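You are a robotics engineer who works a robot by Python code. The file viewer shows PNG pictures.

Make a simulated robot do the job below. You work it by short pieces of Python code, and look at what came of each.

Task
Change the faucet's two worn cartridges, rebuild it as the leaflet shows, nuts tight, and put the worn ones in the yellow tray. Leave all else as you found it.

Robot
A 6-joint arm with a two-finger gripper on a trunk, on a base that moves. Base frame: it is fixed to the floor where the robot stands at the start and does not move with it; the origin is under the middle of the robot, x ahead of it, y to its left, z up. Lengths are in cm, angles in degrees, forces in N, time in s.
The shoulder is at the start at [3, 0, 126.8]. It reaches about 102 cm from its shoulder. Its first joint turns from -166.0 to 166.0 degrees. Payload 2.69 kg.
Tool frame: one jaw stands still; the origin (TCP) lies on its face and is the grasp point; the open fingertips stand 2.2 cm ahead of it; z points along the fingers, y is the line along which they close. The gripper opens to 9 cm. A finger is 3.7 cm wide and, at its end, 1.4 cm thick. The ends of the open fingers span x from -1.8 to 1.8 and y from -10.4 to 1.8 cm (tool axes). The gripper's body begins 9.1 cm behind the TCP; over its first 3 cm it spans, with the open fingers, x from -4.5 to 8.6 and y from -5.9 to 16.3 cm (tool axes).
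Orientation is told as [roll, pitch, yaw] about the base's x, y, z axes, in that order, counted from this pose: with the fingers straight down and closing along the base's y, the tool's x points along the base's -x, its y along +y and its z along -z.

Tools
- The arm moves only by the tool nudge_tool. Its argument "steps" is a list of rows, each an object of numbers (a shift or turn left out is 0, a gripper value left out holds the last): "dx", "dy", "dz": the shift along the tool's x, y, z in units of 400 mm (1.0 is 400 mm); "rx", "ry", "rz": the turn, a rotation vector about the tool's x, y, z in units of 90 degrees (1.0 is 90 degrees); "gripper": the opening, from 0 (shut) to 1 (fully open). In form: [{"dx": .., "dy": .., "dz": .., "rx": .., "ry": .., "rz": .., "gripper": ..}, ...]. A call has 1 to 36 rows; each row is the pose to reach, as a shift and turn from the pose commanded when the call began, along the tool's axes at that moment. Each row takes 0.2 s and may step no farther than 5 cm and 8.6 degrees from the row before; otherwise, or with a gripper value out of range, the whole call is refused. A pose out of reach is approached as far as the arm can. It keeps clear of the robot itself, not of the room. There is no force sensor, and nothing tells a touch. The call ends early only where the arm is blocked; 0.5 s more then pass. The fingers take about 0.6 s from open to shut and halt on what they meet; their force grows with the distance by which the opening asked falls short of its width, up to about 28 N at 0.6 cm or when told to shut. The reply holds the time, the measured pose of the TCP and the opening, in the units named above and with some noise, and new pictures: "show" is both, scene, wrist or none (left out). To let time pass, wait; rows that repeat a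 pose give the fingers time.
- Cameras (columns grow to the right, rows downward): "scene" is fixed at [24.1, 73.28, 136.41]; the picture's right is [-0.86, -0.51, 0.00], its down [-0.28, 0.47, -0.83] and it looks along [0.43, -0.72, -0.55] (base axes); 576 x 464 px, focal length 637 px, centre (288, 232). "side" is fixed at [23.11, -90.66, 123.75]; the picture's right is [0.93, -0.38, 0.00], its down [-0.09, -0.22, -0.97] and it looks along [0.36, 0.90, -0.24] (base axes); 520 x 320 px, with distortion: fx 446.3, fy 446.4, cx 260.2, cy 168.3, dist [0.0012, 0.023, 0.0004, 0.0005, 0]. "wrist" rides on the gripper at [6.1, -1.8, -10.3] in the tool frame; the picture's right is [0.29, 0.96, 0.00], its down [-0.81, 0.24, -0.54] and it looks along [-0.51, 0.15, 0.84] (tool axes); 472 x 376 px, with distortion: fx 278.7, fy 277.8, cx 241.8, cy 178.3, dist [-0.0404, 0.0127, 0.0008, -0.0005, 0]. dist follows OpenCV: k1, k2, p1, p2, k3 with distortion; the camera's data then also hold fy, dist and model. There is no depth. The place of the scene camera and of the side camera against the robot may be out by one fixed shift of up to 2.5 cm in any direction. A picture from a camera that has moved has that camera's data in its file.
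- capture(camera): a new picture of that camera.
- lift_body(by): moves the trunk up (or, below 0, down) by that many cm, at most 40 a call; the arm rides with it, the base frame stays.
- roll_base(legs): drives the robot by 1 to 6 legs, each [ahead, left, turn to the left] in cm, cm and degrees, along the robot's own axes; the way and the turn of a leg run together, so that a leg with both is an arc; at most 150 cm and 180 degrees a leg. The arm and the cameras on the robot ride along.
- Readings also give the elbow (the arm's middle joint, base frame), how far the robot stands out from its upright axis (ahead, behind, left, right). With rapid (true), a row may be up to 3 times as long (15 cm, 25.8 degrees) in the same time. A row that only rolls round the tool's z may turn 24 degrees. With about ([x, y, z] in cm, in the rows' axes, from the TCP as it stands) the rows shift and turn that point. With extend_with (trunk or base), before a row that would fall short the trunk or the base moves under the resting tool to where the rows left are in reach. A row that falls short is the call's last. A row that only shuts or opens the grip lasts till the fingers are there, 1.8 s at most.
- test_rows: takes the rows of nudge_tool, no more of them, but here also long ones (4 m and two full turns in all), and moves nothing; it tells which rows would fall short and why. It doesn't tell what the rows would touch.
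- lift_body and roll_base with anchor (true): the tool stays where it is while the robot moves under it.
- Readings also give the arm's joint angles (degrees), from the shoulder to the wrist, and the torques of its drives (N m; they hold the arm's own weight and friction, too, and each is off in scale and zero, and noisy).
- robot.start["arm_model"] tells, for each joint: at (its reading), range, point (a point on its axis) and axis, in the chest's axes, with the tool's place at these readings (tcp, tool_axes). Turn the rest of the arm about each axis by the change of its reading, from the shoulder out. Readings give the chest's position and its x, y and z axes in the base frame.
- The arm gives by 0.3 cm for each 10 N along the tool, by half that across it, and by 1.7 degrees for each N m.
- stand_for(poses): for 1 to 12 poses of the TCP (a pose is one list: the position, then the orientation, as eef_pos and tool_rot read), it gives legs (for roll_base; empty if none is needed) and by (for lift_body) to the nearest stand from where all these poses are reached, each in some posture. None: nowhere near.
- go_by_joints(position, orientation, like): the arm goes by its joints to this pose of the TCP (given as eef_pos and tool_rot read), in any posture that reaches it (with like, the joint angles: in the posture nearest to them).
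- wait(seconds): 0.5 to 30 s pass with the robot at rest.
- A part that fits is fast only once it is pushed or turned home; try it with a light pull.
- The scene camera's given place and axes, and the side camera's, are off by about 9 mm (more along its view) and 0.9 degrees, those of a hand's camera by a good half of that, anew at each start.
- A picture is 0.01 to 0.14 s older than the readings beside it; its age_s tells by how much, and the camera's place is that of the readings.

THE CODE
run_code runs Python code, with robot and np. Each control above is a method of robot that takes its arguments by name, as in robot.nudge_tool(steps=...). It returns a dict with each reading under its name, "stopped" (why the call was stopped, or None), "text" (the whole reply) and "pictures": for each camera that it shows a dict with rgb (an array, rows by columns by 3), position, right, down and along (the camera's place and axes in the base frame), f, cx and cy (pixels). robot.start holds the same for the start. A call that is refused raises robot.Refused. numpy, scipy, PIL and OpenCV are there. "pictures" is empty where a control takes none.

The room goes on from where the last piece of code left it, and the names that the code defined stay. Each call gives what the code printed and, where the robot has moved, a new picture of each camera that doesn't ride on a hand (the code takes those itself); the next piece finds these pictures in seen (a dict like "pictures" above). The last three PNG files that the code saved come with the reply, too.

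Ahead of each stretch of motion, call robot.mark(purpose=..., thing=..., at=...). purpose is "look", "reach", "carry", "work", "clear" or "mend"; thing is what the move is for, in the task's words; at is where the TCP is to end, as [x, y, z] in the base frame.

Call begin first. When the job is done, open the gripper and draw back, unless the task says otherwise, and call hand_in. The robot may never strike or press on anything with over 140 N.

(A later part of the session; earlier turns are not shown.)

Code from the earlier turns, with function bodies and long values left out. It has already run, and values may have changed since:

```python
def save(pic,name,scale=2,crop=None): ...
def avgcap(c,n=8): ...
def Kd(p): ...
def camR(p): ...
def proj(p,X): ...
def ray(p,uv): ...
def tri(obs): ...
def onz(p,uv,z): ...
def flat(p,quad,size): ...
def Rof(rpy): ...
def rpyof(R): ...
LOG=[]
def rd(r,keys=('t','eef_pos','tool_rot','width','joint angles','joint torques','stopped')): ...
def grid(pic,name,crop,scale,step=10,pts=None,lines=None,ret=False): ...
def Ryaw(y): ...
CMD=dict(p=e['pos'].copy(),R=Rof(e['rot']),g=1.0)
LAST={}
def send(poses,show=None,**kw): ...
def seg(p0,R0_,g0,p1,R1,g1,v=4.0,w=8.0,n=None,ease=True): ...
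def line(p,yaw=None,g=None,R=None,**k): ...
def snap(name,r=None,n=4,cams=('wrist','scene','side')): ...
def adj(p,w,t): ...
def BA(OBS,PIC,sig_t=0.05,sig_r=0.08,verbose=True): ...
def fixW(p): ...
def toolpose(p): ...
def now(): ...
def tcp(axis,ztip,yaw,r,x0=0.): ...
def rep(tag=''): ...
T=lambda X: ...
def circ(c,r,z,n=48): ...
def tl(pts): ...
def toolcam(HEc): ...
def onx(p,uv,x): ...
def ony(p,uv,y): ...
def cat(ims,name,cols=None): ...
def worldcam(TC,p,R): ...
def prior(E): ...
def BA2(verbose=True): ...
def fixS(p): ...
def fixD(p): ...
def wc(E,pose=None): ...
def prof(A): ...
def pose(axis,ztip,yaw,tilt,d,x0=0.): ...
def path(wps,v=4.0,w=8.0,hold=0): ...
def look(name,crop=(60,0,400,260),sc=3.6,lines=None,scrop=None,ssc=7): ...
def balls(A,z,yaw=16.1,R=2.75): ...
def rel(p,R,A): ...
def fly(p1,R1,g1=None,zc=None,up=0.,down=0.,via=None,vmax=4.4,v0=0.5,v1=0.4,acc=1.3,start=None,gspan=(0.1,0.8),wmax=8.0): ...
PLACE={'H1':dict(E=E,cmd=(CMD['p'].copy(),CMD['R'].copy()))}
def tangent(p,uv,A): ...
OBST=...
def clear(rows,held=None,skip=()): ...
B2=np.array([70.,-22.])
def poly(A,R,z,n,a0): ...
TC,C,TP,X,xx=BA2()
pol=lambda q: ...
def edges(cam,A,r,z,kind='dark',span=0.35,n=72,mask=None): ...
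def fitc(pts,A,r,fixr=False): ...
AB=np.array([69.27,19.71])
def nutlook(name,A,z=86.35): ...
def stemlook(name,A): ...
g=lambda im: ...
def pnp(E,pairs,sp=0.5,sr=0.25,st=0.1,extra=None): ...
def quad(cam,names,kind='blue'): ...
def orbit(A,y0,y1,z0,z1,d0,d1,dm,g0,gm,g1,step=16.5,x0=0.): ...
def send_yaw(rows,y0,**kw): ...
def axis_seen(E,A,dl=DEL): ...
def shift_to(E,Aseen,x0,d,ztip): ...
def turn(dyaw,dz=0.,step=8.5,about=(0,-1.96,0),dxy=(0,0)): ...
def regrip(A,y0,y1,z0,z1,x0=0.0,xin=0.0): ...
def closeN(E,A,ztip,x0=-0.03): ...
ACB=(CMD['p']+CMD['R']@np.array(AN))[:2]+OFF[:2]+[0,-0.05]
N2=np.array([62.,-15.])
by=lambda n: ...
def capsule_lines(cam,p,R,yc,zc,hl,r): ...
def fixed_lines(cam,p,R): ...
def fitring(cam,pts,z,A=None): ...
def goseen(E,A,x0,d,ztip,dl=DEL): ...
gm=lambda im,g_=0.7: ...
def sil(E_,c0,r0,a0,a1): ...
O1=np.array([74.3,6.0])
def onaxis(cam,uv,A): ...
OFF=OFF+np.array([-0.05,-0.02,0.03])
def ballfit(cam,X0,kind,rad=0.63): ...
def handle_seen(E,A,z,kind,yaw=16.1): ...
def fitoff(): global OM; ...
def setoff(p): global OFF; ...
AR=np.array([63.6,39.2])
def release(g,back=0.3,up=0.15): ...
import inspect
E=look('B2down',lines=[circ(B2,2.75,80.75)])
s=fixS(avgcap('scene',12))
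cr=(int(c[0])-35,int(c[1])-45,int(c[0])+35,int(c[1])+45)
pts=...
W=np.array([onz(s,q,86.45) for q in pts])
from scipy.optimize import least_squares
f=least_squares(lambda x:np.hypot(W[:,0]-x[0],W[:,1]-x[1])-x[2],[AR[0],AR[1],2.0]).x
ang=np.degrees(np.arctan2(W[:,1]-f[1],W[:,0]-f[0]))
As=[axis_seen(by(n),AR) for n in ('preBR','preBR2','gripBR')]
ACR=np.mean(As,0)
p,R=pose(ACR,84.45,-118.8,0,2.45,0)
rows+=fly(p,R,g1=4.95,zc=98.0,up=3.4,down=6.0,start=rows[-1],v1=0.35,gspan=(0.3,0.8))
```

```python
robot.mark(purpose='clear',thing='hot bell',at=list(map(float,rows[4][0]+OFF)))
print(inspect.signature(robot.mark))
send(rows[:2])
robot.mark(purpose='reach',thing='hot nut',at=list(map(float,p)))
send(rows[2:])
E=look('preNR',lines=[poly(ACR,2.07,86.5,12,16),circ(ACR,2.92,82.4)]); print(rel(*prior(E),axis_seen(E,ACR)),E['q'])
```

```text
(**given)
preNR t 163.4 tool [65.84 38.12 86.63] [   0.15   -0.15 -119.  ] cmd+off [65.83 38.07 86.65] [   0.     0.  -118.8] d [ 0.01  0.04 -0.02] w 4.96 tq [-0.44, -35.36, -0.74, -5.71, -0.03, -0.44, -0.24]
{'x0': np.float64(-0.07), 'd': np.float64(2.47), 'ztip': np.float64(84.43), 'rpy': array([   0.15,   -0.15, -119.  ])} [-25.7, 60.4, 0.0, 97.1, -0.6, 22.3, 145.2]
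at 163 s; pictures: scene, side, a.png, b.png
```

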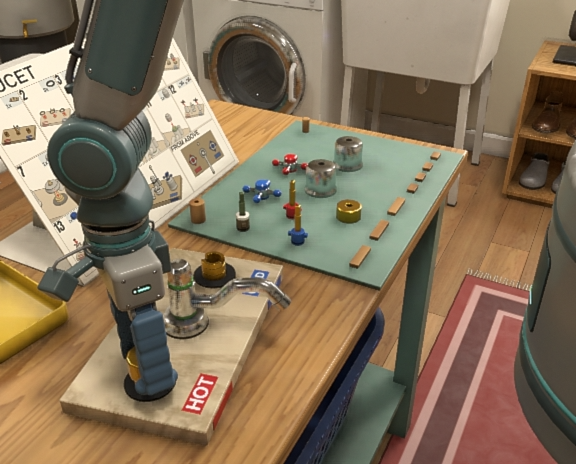

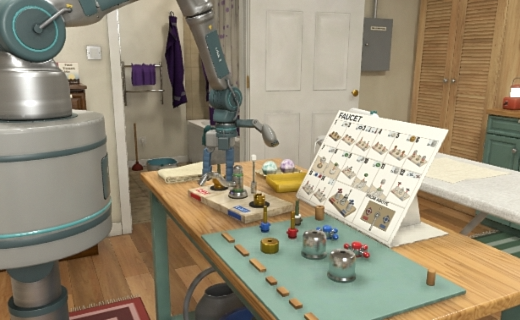

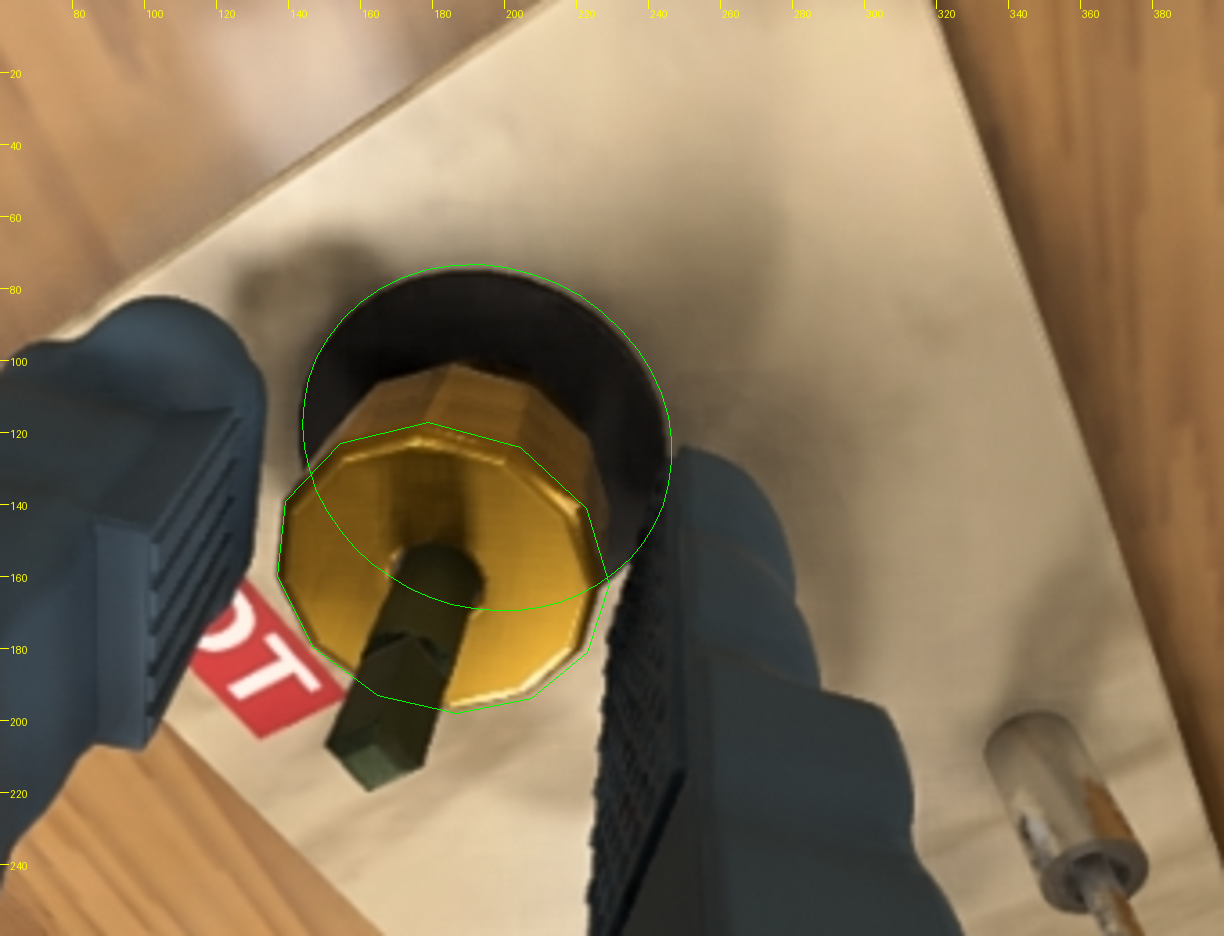

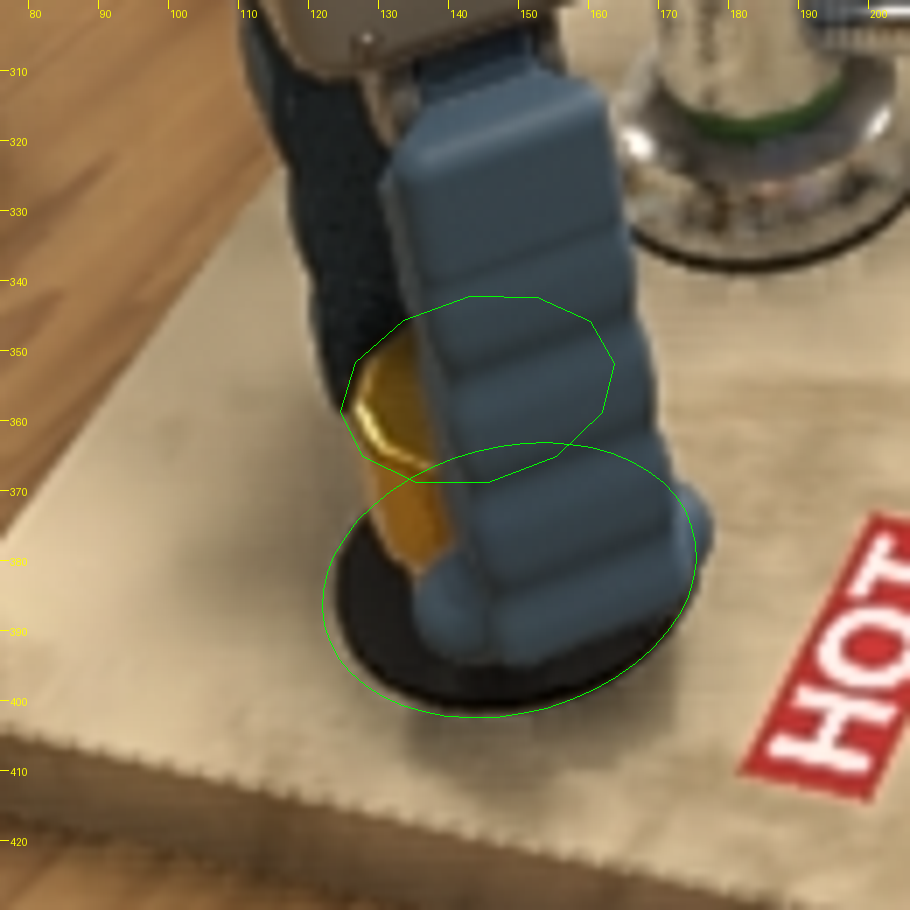

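```python
robot.mark(purpose='reach',thing='hot nut',at=list(map(float,pose(ACR,84.45,-118.8,0,2.0,0)[0])))
E,im0,ab=closeN(E,ACR,84.45); print(ab)
assert 3.8<E['width']<4.02
robot.mark(purpose='work',thing='hot nut',at=list(map(float,pose(ACR,84.58,181.2,0,2.0,0)[0])))
turn(300,dz=0.13,about=ab)
E,im1=stemlook('r300',ACR); print(rel(*prior(E),axis_seen(E,ACR)))
cat([im0,im1],'a.png')
```

```text
seen {'x0': np.float64(-0.07), 'd': np.float64(2.47), 'ztip': np.float64(84.43), 'rpy': array([   0.15,   -0.15, -119.  ])} [-0.39  0.17  0.01]
grip t 164.6 {'x0': np.float64(0.16), 'd': np.float64(1.92), 'ztip': np.float64(84.56), 'rpy': array([   0.19,   -0.35, -119.12])} cmd yaw -118.8 cmd ztip 84.46 d [-0.16 -0.04  0.1 ] w 3.91 tq [-0.71, -36.01, -0.94, -6.39, -0.04, -0.35, -0.24] j7 145.6
{'x0': np.float64(0.08), 'd': np.float64(2.02), 'ztip': np.float64(84.56), 'rpy': array([   0.19,   -0.35, -119.12])}
(0.14, -1.96, 0)
r300 t 172.3 {'x0': np.float64(0.13), 'd': np.float64(1.95), 'ztip': np.float64(84.64), 'rpy': array([  -0.05,   -0.05, -178.46])} cmd yaw -178.8 cmd ztip 84.59 d [-0.08 -0.05  0.05] w 3.91 tq [1.46, -34.94, -0.44, -7.03, -0.21, -0.96, -0.22] j7 -156.3
{'x0': np.float64(0.12), 'd': np.float64(2.04), 'ztip': np.float64(84.64), 'rpy': array([  -0.05,   -0.05, -178.46])}
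at 172 s; pictures: scene, side, a.png
```

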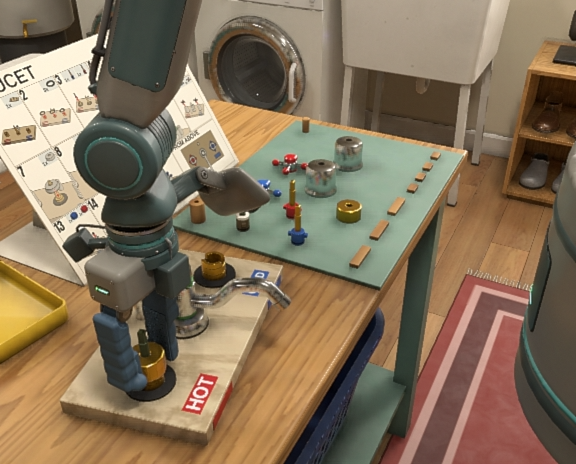

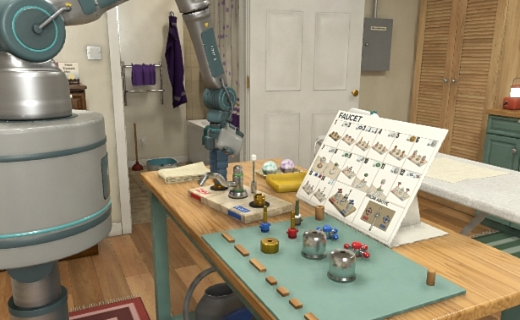

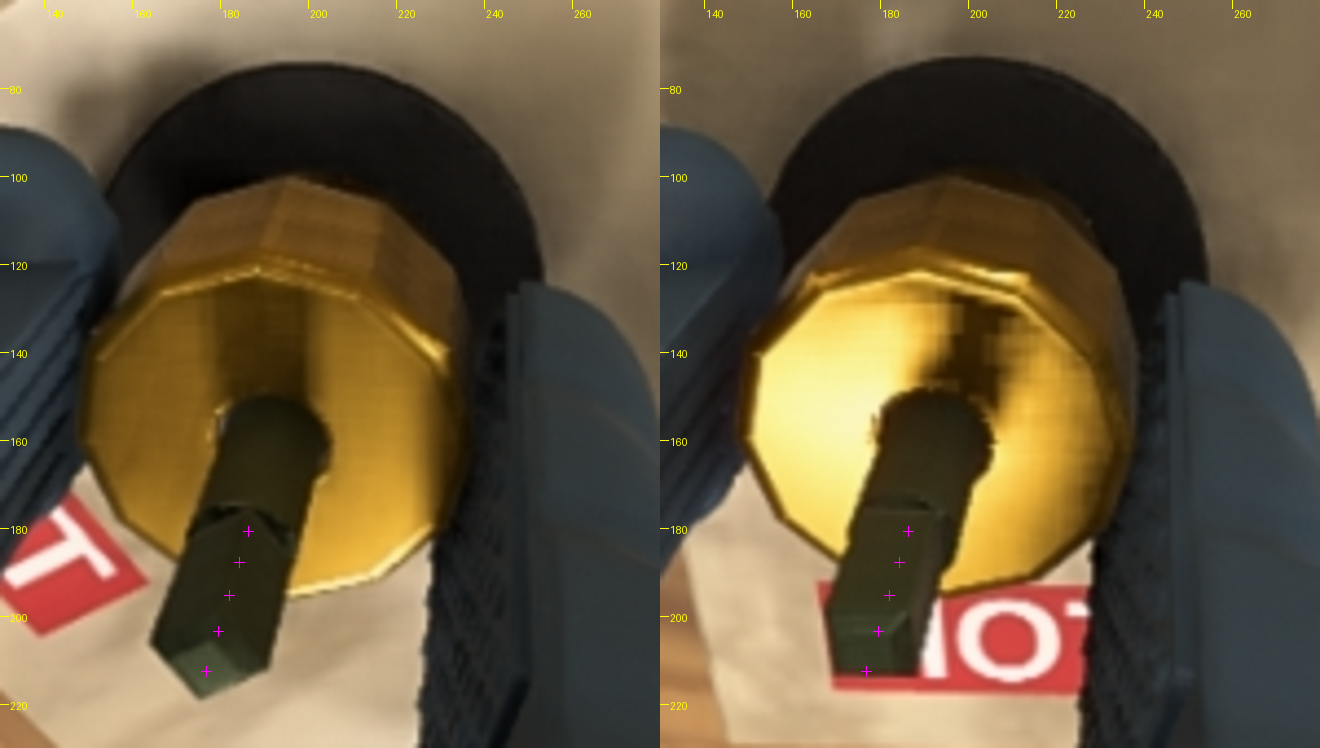

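```python
def stroke_off(k,A=ACR,y0=-118.8,y1=181.2,dz=0.125,deg=300):
    z=84.45+0.125*k
    robot.mark(purpose='work',thing='hot nut',at=list(map(float,pose(A,z+dz,y0+deg,0,2.0,0)[0])))
    regrip(A,y1,y0,z,z,x0=0.0,xin=0.05)
    E=snap('regripR%d'%k)
    E,im0,ab=closeN(E,A,z)
    assert 3.8<E['width']<4.02, E['width']
    turn(deg,dz=dz,about=ab)
    E,im1=stemlook('r%d'%(300*k+deg),A); print(rel(*prior(E),axis_seen(E,A)))
    return E,im0,im1
E,i0,i1=stroke_off(1)
E,i2,i3=stroke_off(2)
cat([i0,i1,i2,i3],'a.png',cols=2)
```

```text
seen {'x0': np.float64(0.01), 'd': np.float64(2.43), 'ztip': np.float64(84.62), 'rpy': array([   0.15,    0.09, -119.06])} [-0.31  0.22 -0.02]
grip t 179.3 {'x0': np.float64(-0.02), 'd': np.float64(1.95), 'ztip': np.float64(84.62), 'rpy': array([   0.16,   -0.08, -119.  ])} cmd yaw -118.8 cmd ztip 84.55 d [ 0.05 -0.06  0.07] w 3.92 tq [-2.29, -35.5, -0.56, -6.09, 0.28, -0.39, -0.19] j7 145.5
{'x0': np.float64(0.07), 'd': np.float64(2.02), 'ztip': np.float64(84.62), 'rpy': array([   0.16,   -0.08, -119.  ])}
r600 t 187.1 {'x0': np.float64(0.08), 'd': np.float64(1.9), 'ztip': np.float64(84.8), 'rpy': array([  -0.07,    0.01, -178.72])} cmd yaw -178.8 cmd ztip 84.68 d [ 0.05 -0.13  0.12] w 3.9 tq [-4.58, -32.12, -0.15, -4.55, 0.27, -0.02, -0.29] j7 -155.5
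{'x0': np.float64(0.09), 'd': np.float64(2.04), 'ztip': np.float64(84.8), 'rpy': array([  -0.07,    0.01, -178.72])}
seen {'x0': np.float64(0.11), 'd': np.float64(2.31), 'ztip': np.float64(84.75), 'rpy': array([   0.02,    0.11, -118.91])} [-0.16  0.25 -0.02]
grip t 194.1 {'x0': np.float64(-0.15), 'd': np.float64(1.97), 'ztip': np.float64(84.77), 'rpy': array([  -0.01,   -0.08, -118.82])} cmd yaw -118.8 cmd ztip 84.68 d [-0.02  0.02  0.09] w 3.91 tq [1.98, -34.21, -0.43, -6.12, -0.33, -0.44, -0.24] j7 144.5
{'x0': np.float64(-0.06), 'd': np.float64(2.01), 'ztip': np.float64(84.77), 'rpy': array([  -0.01,   -0.08, -118.82])}
r900 t 201.7 {'x0': np.float64(-0.03), 'd': np.float64(1.98), 'ztip': np.float64(84.84), 'rpy': array([  -0.12,    0.08, -178.65])} cmd yaw -178.8 cmd ztip 84.8 d [-0.06 -0.13  0.04] w 3.89 tq [-0.87, -33.88, -0.13, -6.66, -0.1, -0.77, -0.21] j7 -156.0
{'x0': np.float64(-0.01), 'd': np.float64(2.04), 'ztip': np.float64(84.84), 'rpy': array([  -0.12,    0.08, -178.65])}
at 202 s; pictures: scene, side, a.png
```

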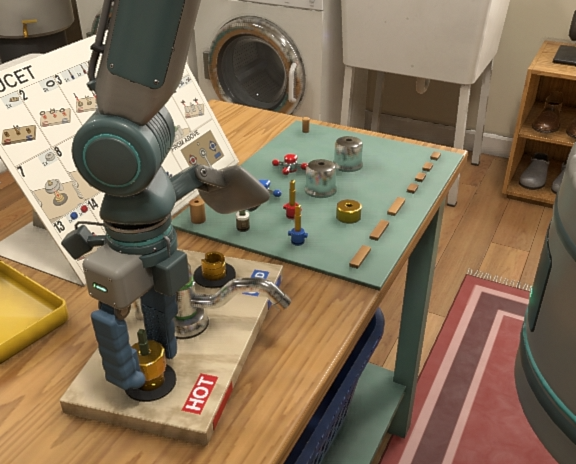

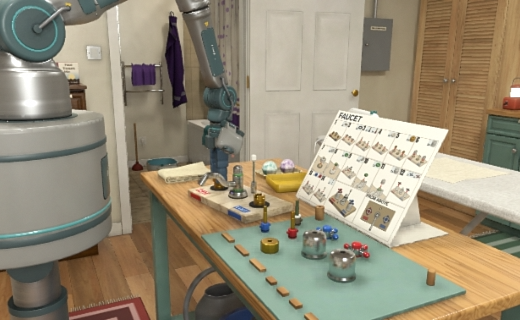

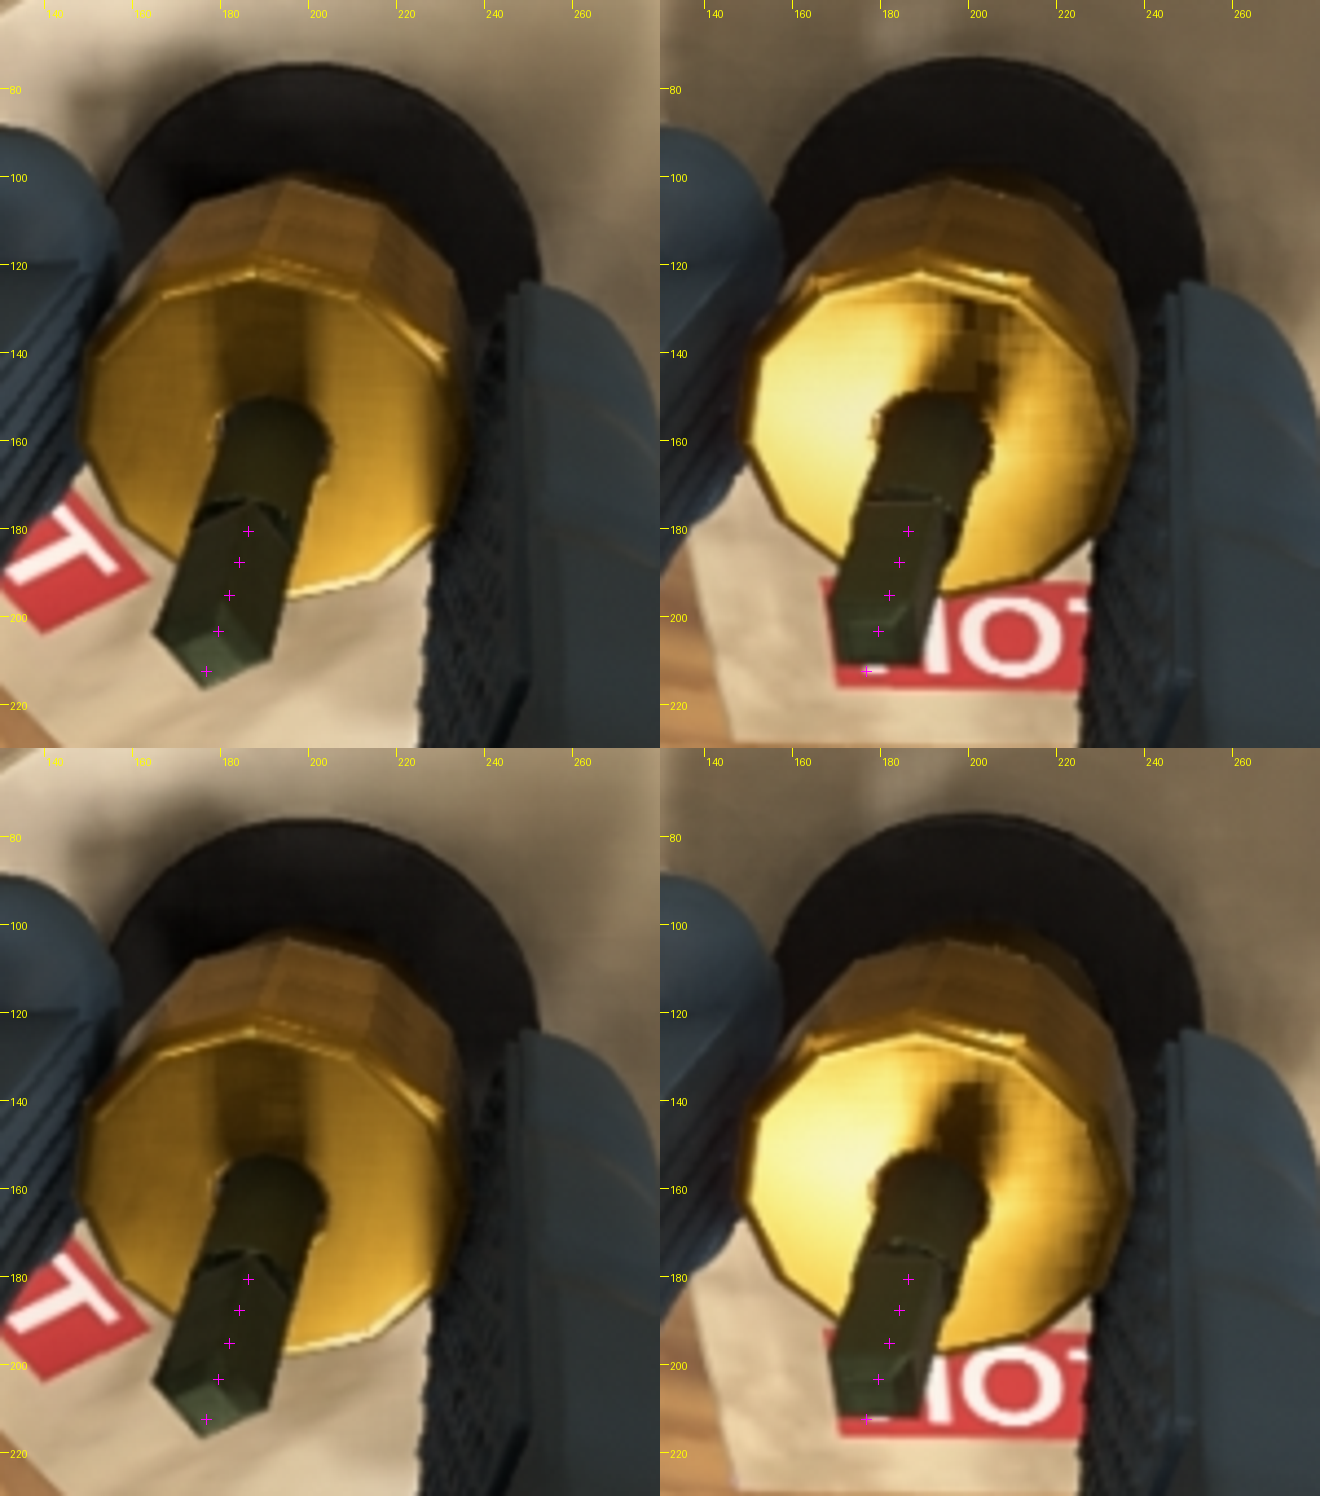

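```python
E,i0,i1=stroke_off(3)
E,i2,i3=stroke_off(4,dz=0.55,deg=270)
cat([i0,i1,i2,i3],'a.png',cols=2)
```

```text
seen {'x0': np.float64(0.02), 'd': np.float64(2.33), 'ztip': np.float64(84.95), 'rpy': array([   0.2 ,   -0.08, -119.13])} [-0.22  0.18 -0.06]
grip t 208.7 {'x0': np.float64(-0.02), 'd': np.float64(1.98), 'ztip': np.float64(84.82), 'rpy': array([   0.12,   -0.22, -119.04])} cmd yaw -118.8 cmd ztip 84.76 d [-0.01 -0.03  0.06] w 3.91 tq [-0.74, -33.11, -0.01, -4.45, -0.08, -0.07, -0.19] j7 145.4
{'x0': np.float64(-0.03), 'd': np.float64(2.01), 'ztip': np.float64(84.82), 'rpy': array([   0.12,   -0.22, -119.04])}
r1200 t 216.3 {'x0': np.float64(0.01), 'd': np.float64(2.0), 'ztip': np.float64(84.99), 'rpy': array([   0.05,   -0.06, -178.87])} cmd yaw -178.8 cmd ztip 84.89 d [-0.03 -0.1   0.11] w 3.89 tq [-0.84, -34.56, -0.27, -5.24, 0.08, -0.33, -0.26] j7 -155.7
{'x0': np.float64(-0.0), 'd': np.float64(2.03), 'ztip': np.float64(84.99), 'rpy': array([   0.05,   -0.06, -178.87])}
seen {'x0': np.float64(0.08), 'd': np.float64(2.39), 'ztip': np.float64(84.94), 'rpy': array([   0.25,    0.12, -118.96])} [-0.24  0.26  0.01]
grip t 223.5 {'x0': np.float64(-0.09), 'd': np.float64(1.95), 'ztip': np.float64(85.04), 'rpy': array([   0.23,   -0.01, -118.82])} cmd yaw -118.8 cmd ztip 84.96 d [ 0.02 -0.03  0.08] w 3.92 tq [-0.76, -34.49, -0.29, -4.1, -0.07, 0.03, -0.23] j7 145.1
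{'x0': np.float64(-0.09), 'd': np.float64(2.01), 'ztip': np.float64(85.04), 'rpy': array([   0.23,   -0.01, -118.82])}
r1470 t 230.4 {'x0': np.float64(-0.01), 'd': np.float64(1.95), 'ztip': np.float64(85.52), 'rpy': array([ -0.05,  -0.02, 151.32])} cmd yaw 151.2 cmd ztip 85.51 d [ 0.   -0.08  0.02] w 3.85 tq [0.05, -34.1, -0.44, -5.08, -0.14, -0.26, -0.15] j7 -125.0
{'x0': np.float64(-0.01), 'd': np.float64(2.08), 'ztip': np.float64(85.52), 'rpy': array([ -0.05,  -0.02, 151.32])}
at 230 s; pictures: scene, side, a.png
```

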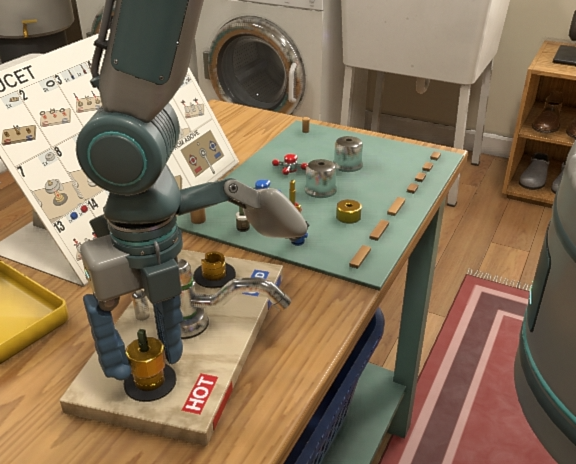

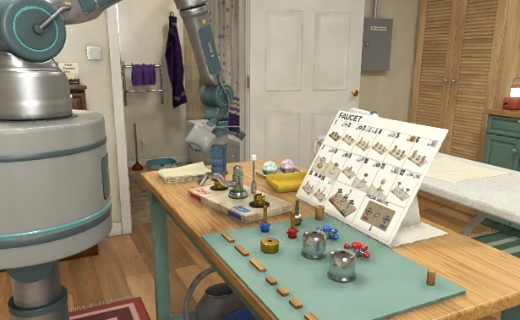

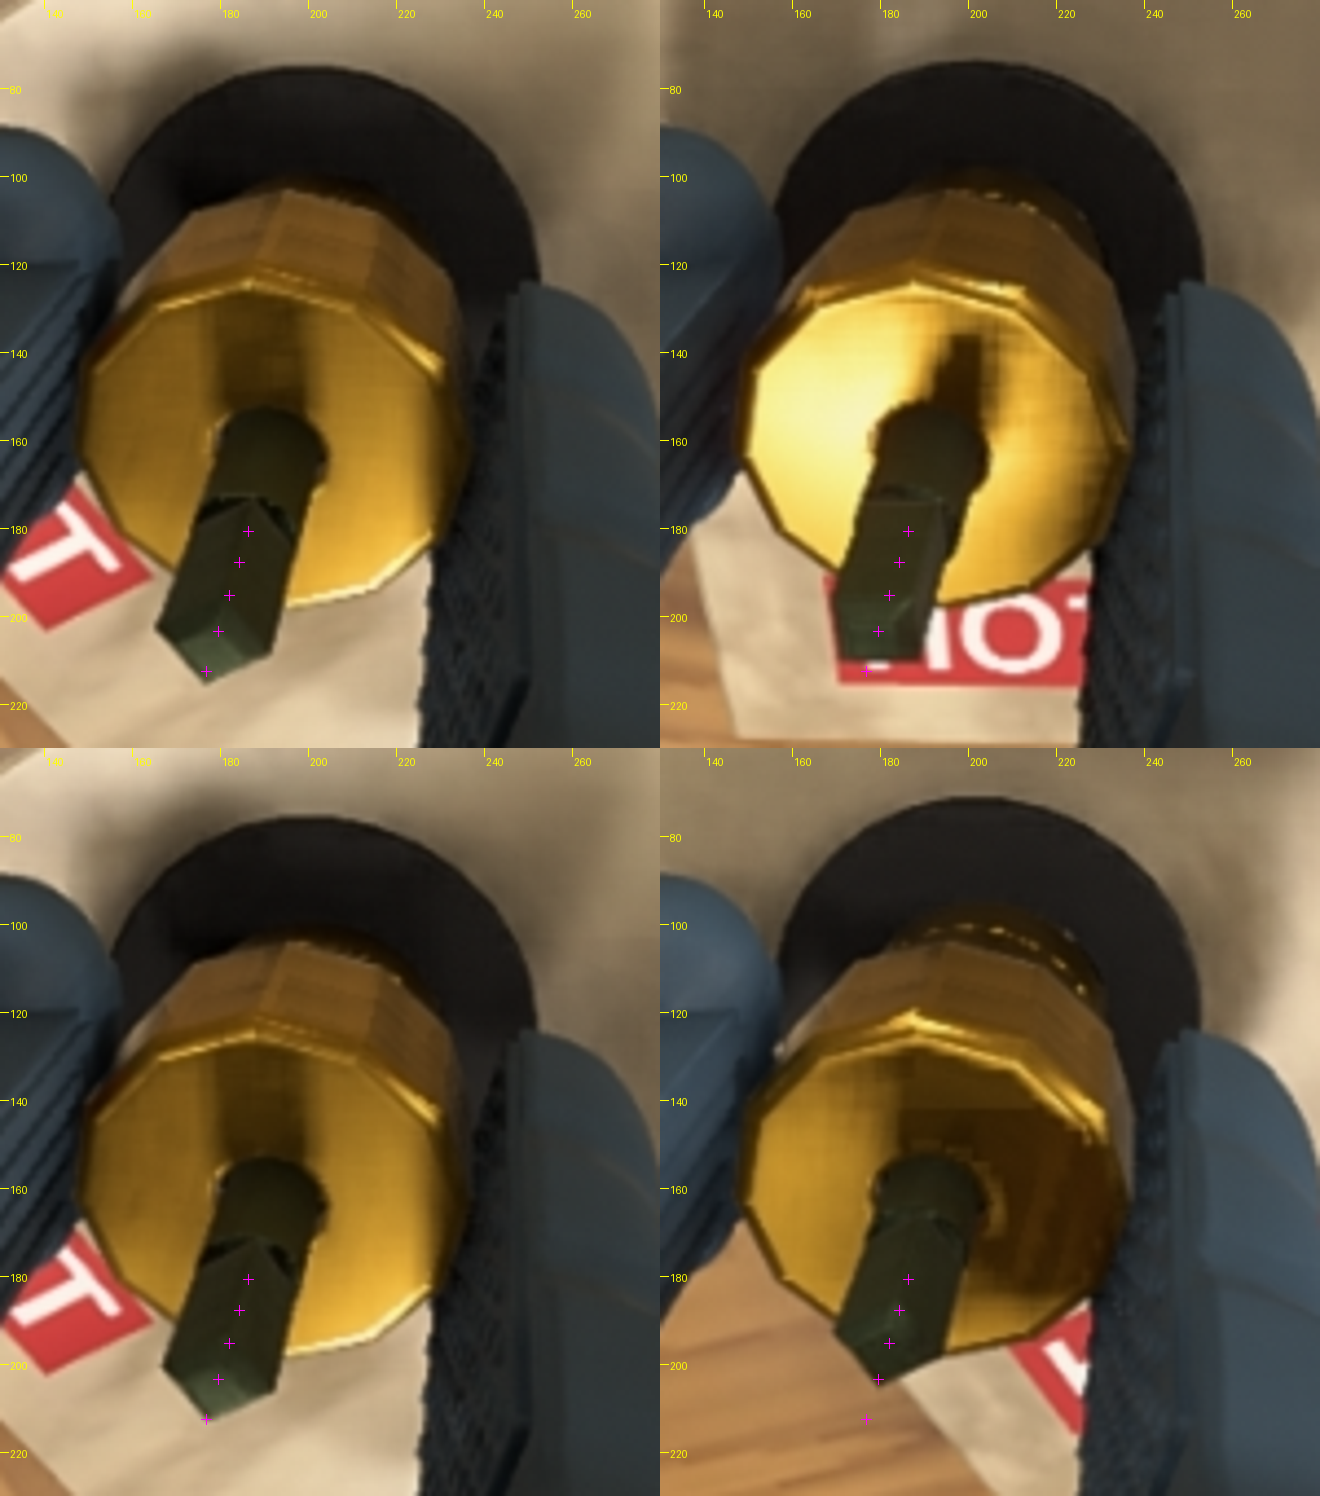

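```python
for e in LOG:
    if e['name'] in ('grip','N1down','N1down2'): print(e['name'],round(prior(e)[0][2]-2.2,2), np.round(e['cmd'][0],2), e['tq'])
def crop_(e,cr=(130,60,280,230),sc=4.4):
    tc=dict(TC); tc['rgb']=e['wrist']['rgb']; return grid(tc,None,cr,sc,20,ret=True)
cat([crop_(by('n1461')),crop_(E)],'a.png')
s=fixS(E['scene'])
for q in [(168,225),(380,290),(466,152),(297,120)]: print('mat',onz(s,q,80.75))
for q in [(362,252),(378,232),(396,207)]: print('strip',onz(s,q,81.2))
```

```text
grip 84.78 [70.09 17.81 86.93] [-1.55, -35.3, 0.04, -5.11, 0.06, -0.13, -0.05]
grip 84.76 [70.13 17.88 87.09] [0.55, -35.37, 0.04, -5.39, -0.12, -0.5, -0.32]
grip 85.07 [70.2 17.8 87.3] [-1.13, -34.49, 0.4, -5.97, 0.01, -0.37, -0.26]
N1down 80.85 [61.87 -3.66 82.89] [-0.66, -33.71, -0.62, -4.12, -0.08, -0.47, -0.17]
N1down2 80.85 [61.87 -3.66 82.69] [-0.98, -30.25, -0.43, -4.29, 0.02, -0.45, -0.21]
grip 84.56 [65.54 38.07 86.74] [-0.71, -36.01, -0.94, -6.39, -0.04, -0.35, -0.24]
grip 84.62 [65.44 38.22 86.83] [-2.29, -35.5, -0.56, -6.09, 0.28, -0.39, -0.19]
grip 84.77 [65.59 38.25 86.95] [1.98, -34.21, -0.43, -6.12, -0.33, -0.44, -0.24]
grip 84.82 [65.53 38.18 87.04] [-0.74, -33.11, -0.01, -4.45, -0.08, -0.07, -0.19]
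grip 85.04 [65.5  38.26 87.23] [-0.76, -34.49, -0.29, -4.1, -0.07, 0.03, -0.23]
mat [84.81 11.36 80.75]
mat [49.33  8.96 80.75]
mat [ 52.89 -38.36  80.75]
mat [ 88.36 -34.58  80.75]
strip [55.12  2.69 81.2 ]
strip [55.35 -3.42 81.2 ]
strip [ 55.95 -11.77  81.2 ]
at 230 s; pictures: a.png
```

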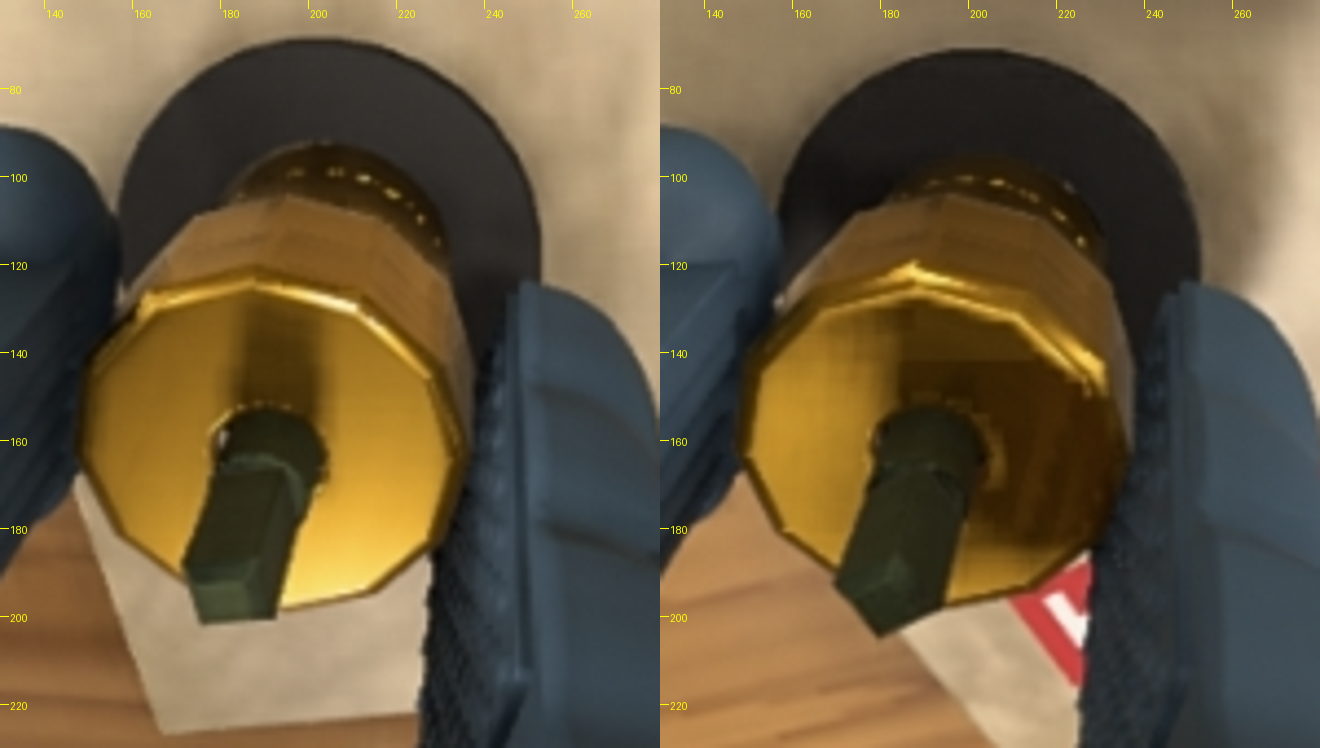

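```python
setoff(N2); p,R=pose(N2,80.8,61.2,0,2.0,0)
rows=fly(p,R,zc=97.2,up=5.6,down=3.5,v0=0.35,v1=0.3)
g=clear(rows,held=((0,-2.0,2.4),2.1),skip=('nutR','stemR'))
if g>0.9:
    robot.mark(purpose='carry',thing='hot nut',at=list(map(float,p)))
    send(rows)
    E=look('N2down',lines=[circ(N2,2.05,80.75)]); print(rel(*prior(E),N2))
```

```text
rows 23 gaps {'col': 2.9, 'B1': 2.4}
N2down t 235.2 tool [ 60.19 -14.06  82.94] [ 0.11 -0.01 61.22] cmd+off [ 60.25 -14.04  83.  ] [ 0.   0.  61.2] d [-0.06 -0.02 -0.06] w 3.93 tq [-1.26, -32.61, -0.62, -4.81, 0.1, -0.39, -0.2]
{'x0': np.float64(-0.05), 'd': np.float64(2.05), 'ztip': np.float64(80.74), 'rpy': array([ 0.11, -0.01, 61.22])}
at 235 s; pictures: scene, side, a.png, b.png
```

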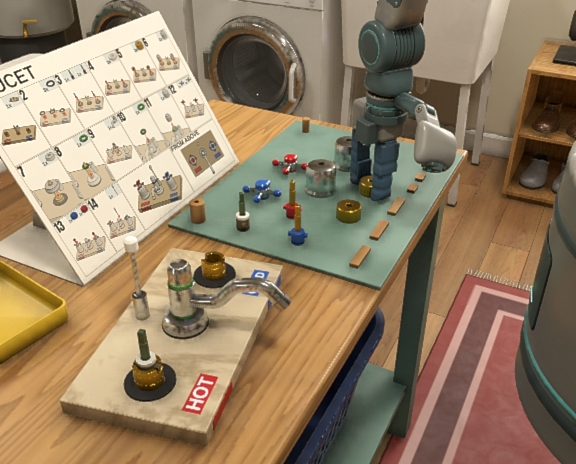

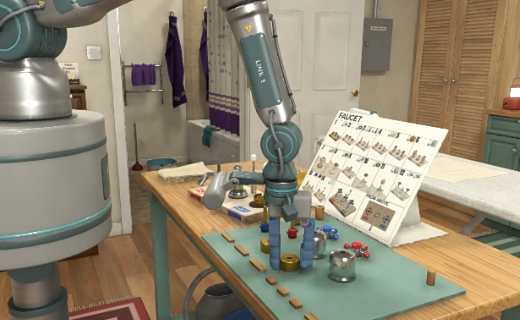

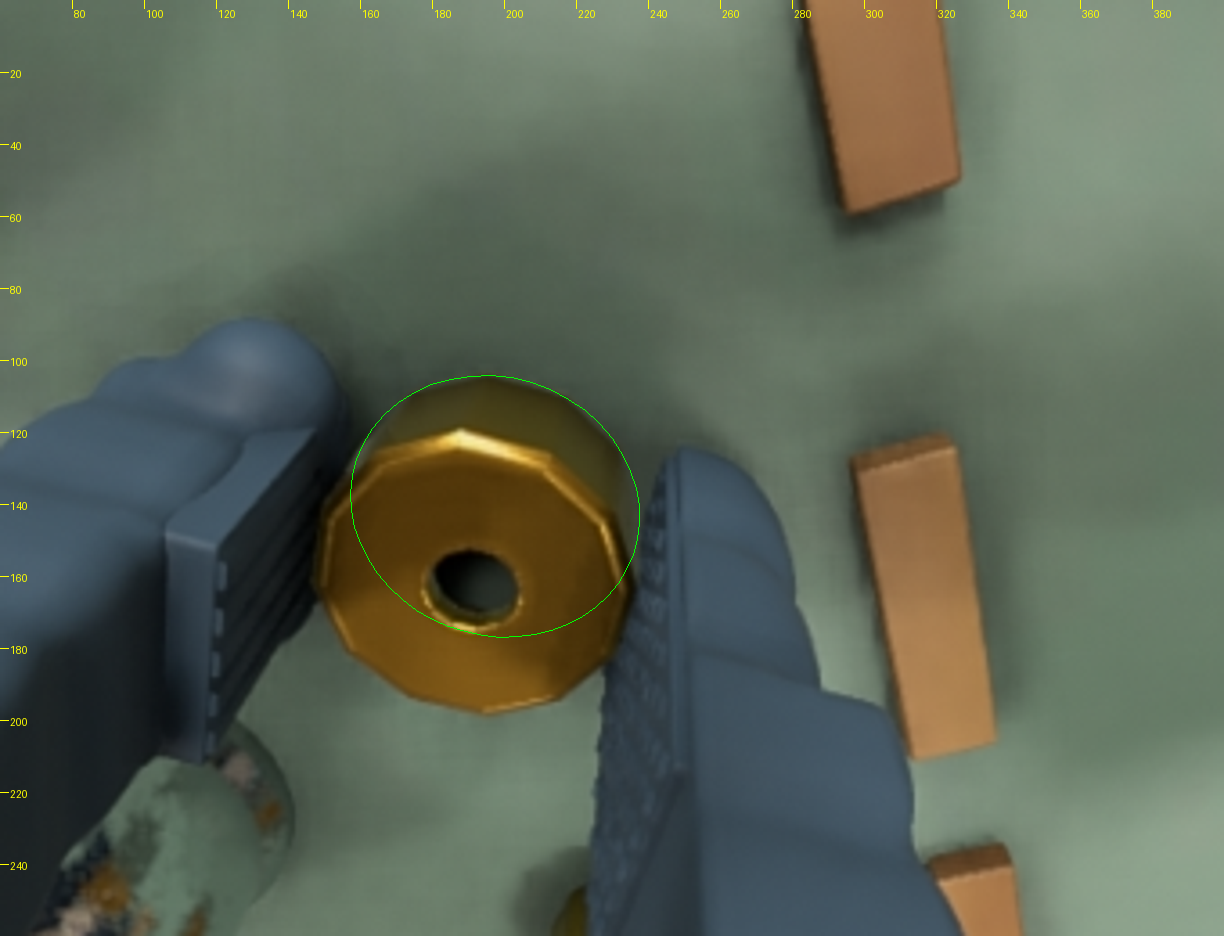

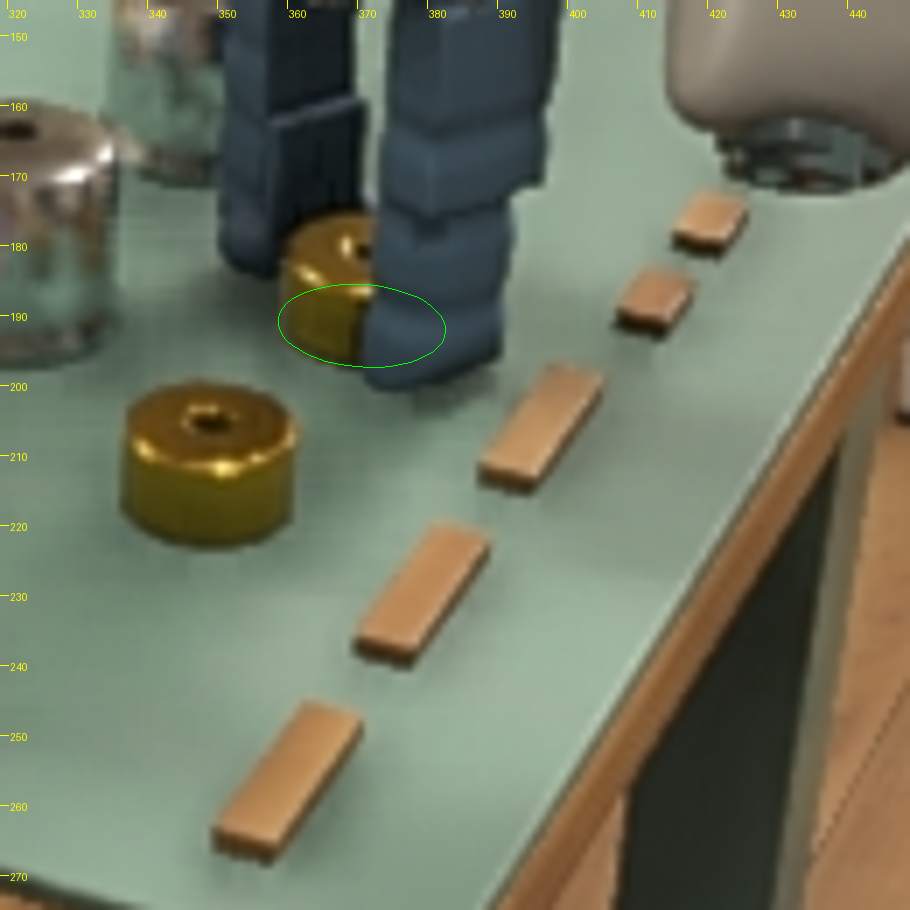

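```python
PLACE['N2']=dict(E=E,cmd=(CMD['p'].copy(),CMD['R'].copy()),xy=np.array(N2,float))
OBST['N2']=(N2[0],N2[1],2.1,83.0); OBST.pop('nutR'); OBST['valveR']=(AR[0],AR[1],1.65,85.2)
s=fixS(avgcap('scene',12))
c=proj(s,[AR[0],AR[1],85.3])[0]
cr=(int(c[0])-35,int(c[1])-45,int(c[0])+35,int(c[1])+45)
i1=grid(s,None,cr,10,10,ret=True)
i2=grid(s,None,cr,10,10,lines=[proj(s,circ(AR,1.62,85.2)),proj(s,circ(AR,1.1,86.15)),proj(s,circ(AR,1.1,85.65)),proj(s,poly(AR,0.44,89.95,4,61))],ret=True)
cat([i1,i2],'a.png')
for nm in ('aboveW','preW','gripW','pullW','preC','gripC','pullC'):
    e=by(nm); print(nm, rel(*prior(e),axis_seen(e,ACB)), e['width'], np.round(e['cmd'][0],2))
for nm in ('O1down','O1down2','O1free'):
    e=by(nm); print(nm, rel(*prior(e),O1), e['width'], np.round(e['cmd'][0],2), e['tq'])
cat([crop_(by(n),(130,40,290,230),4) for n in ('preC','gripC','O1down2','O1free')],'b.png',cols=2)
```

```text
aboveW {'x0': np.float64(-0.04), 'd': np.float64(2.06), 'ztip': np.float64(87.32), 'rpy': array([ 7.97,  0.2 , 16.76])} 3.55 [69.03 21.21 89.42]
preW {'x0': np.float64(0.0), 'd': np.float64(1.38), 'ztip': np.float64(85.27), 'rpy': array([ 8.02,  0.13, 16.77])} 2.8 [69.3  20.46 87.37]
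gripW {'x0': np.float64(0.03), 'd': np.float64(1.07), 'ztip': np.float64(85.66), 'rpy': array([ 7.67, -0.18, 16.42])} 1.63 [69.3  20.46 87.41]
pullW {'x0': np.float64(-0.01), 'd': np.float64(1.15), 'ztip': np.float64(86.17), 'rpy': array([ 8.15,  0.05, 16.5 ])} 1.62 [69.3  20.46 88.41]
preC {'x0': np.float64(0.04), 'd': np.float64(0.57), 'ztip': np.float64(86.28), 'rpy': array([-0.04, -0.02, 16.61])} 1.56 [69.36 20.15 88.47]
gripC {'x0': np.float64(0.05), 'd': np.float64(0.54), 'ztip': np.float64(86.29), 'rpy': array([-0.18,  0.16, 16.53])} 0.85 [69.37 20.11 88.41]
pullC {'x0': np.float64(-0.06), 'd': np.float64(0.57), 'ztip': np.float64(87.29), 'rpy': array([-0.09,  0.1 , 16.61])} 0.85 [69.37 20.11 89.41]
O1down {'x0': np.float64(-0.05), 'd': np.float64(0.45), 'ztip': np.float64(83.76), 'rpy': array([  0.04,  -0.06, -44.76])} 0.85 [74.79  6.21 85.72] [-0.27, -36.21, -0.18, -6.86, -0.1, -0.27, -0.26]
O1down2 {'x0': np.float64(-0.03), 'd': np.float64(0.34), 'ztip': np.float64(83.42), 'rpy': array([  0.06,   0.01, -44.87])} 0.85 [74.79  6.21 85.56] [-0.39, -37.36, -0.1, -6.4, -0.09, -0.51, -0.27]
O1free {'x0': np.float64(-0.11), 'd': np.float64(0.87), 'ztip': np.float64(83.48), 'rpy': array([ -0.1,   0.1, -44.8])} 1.96 [75.07  6.49 85.48] [-0.81, -34.96, -0.29, -6.55, -0.09, -0.46, -0.25]
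at 235 s; pictures: a.png, b.png
```

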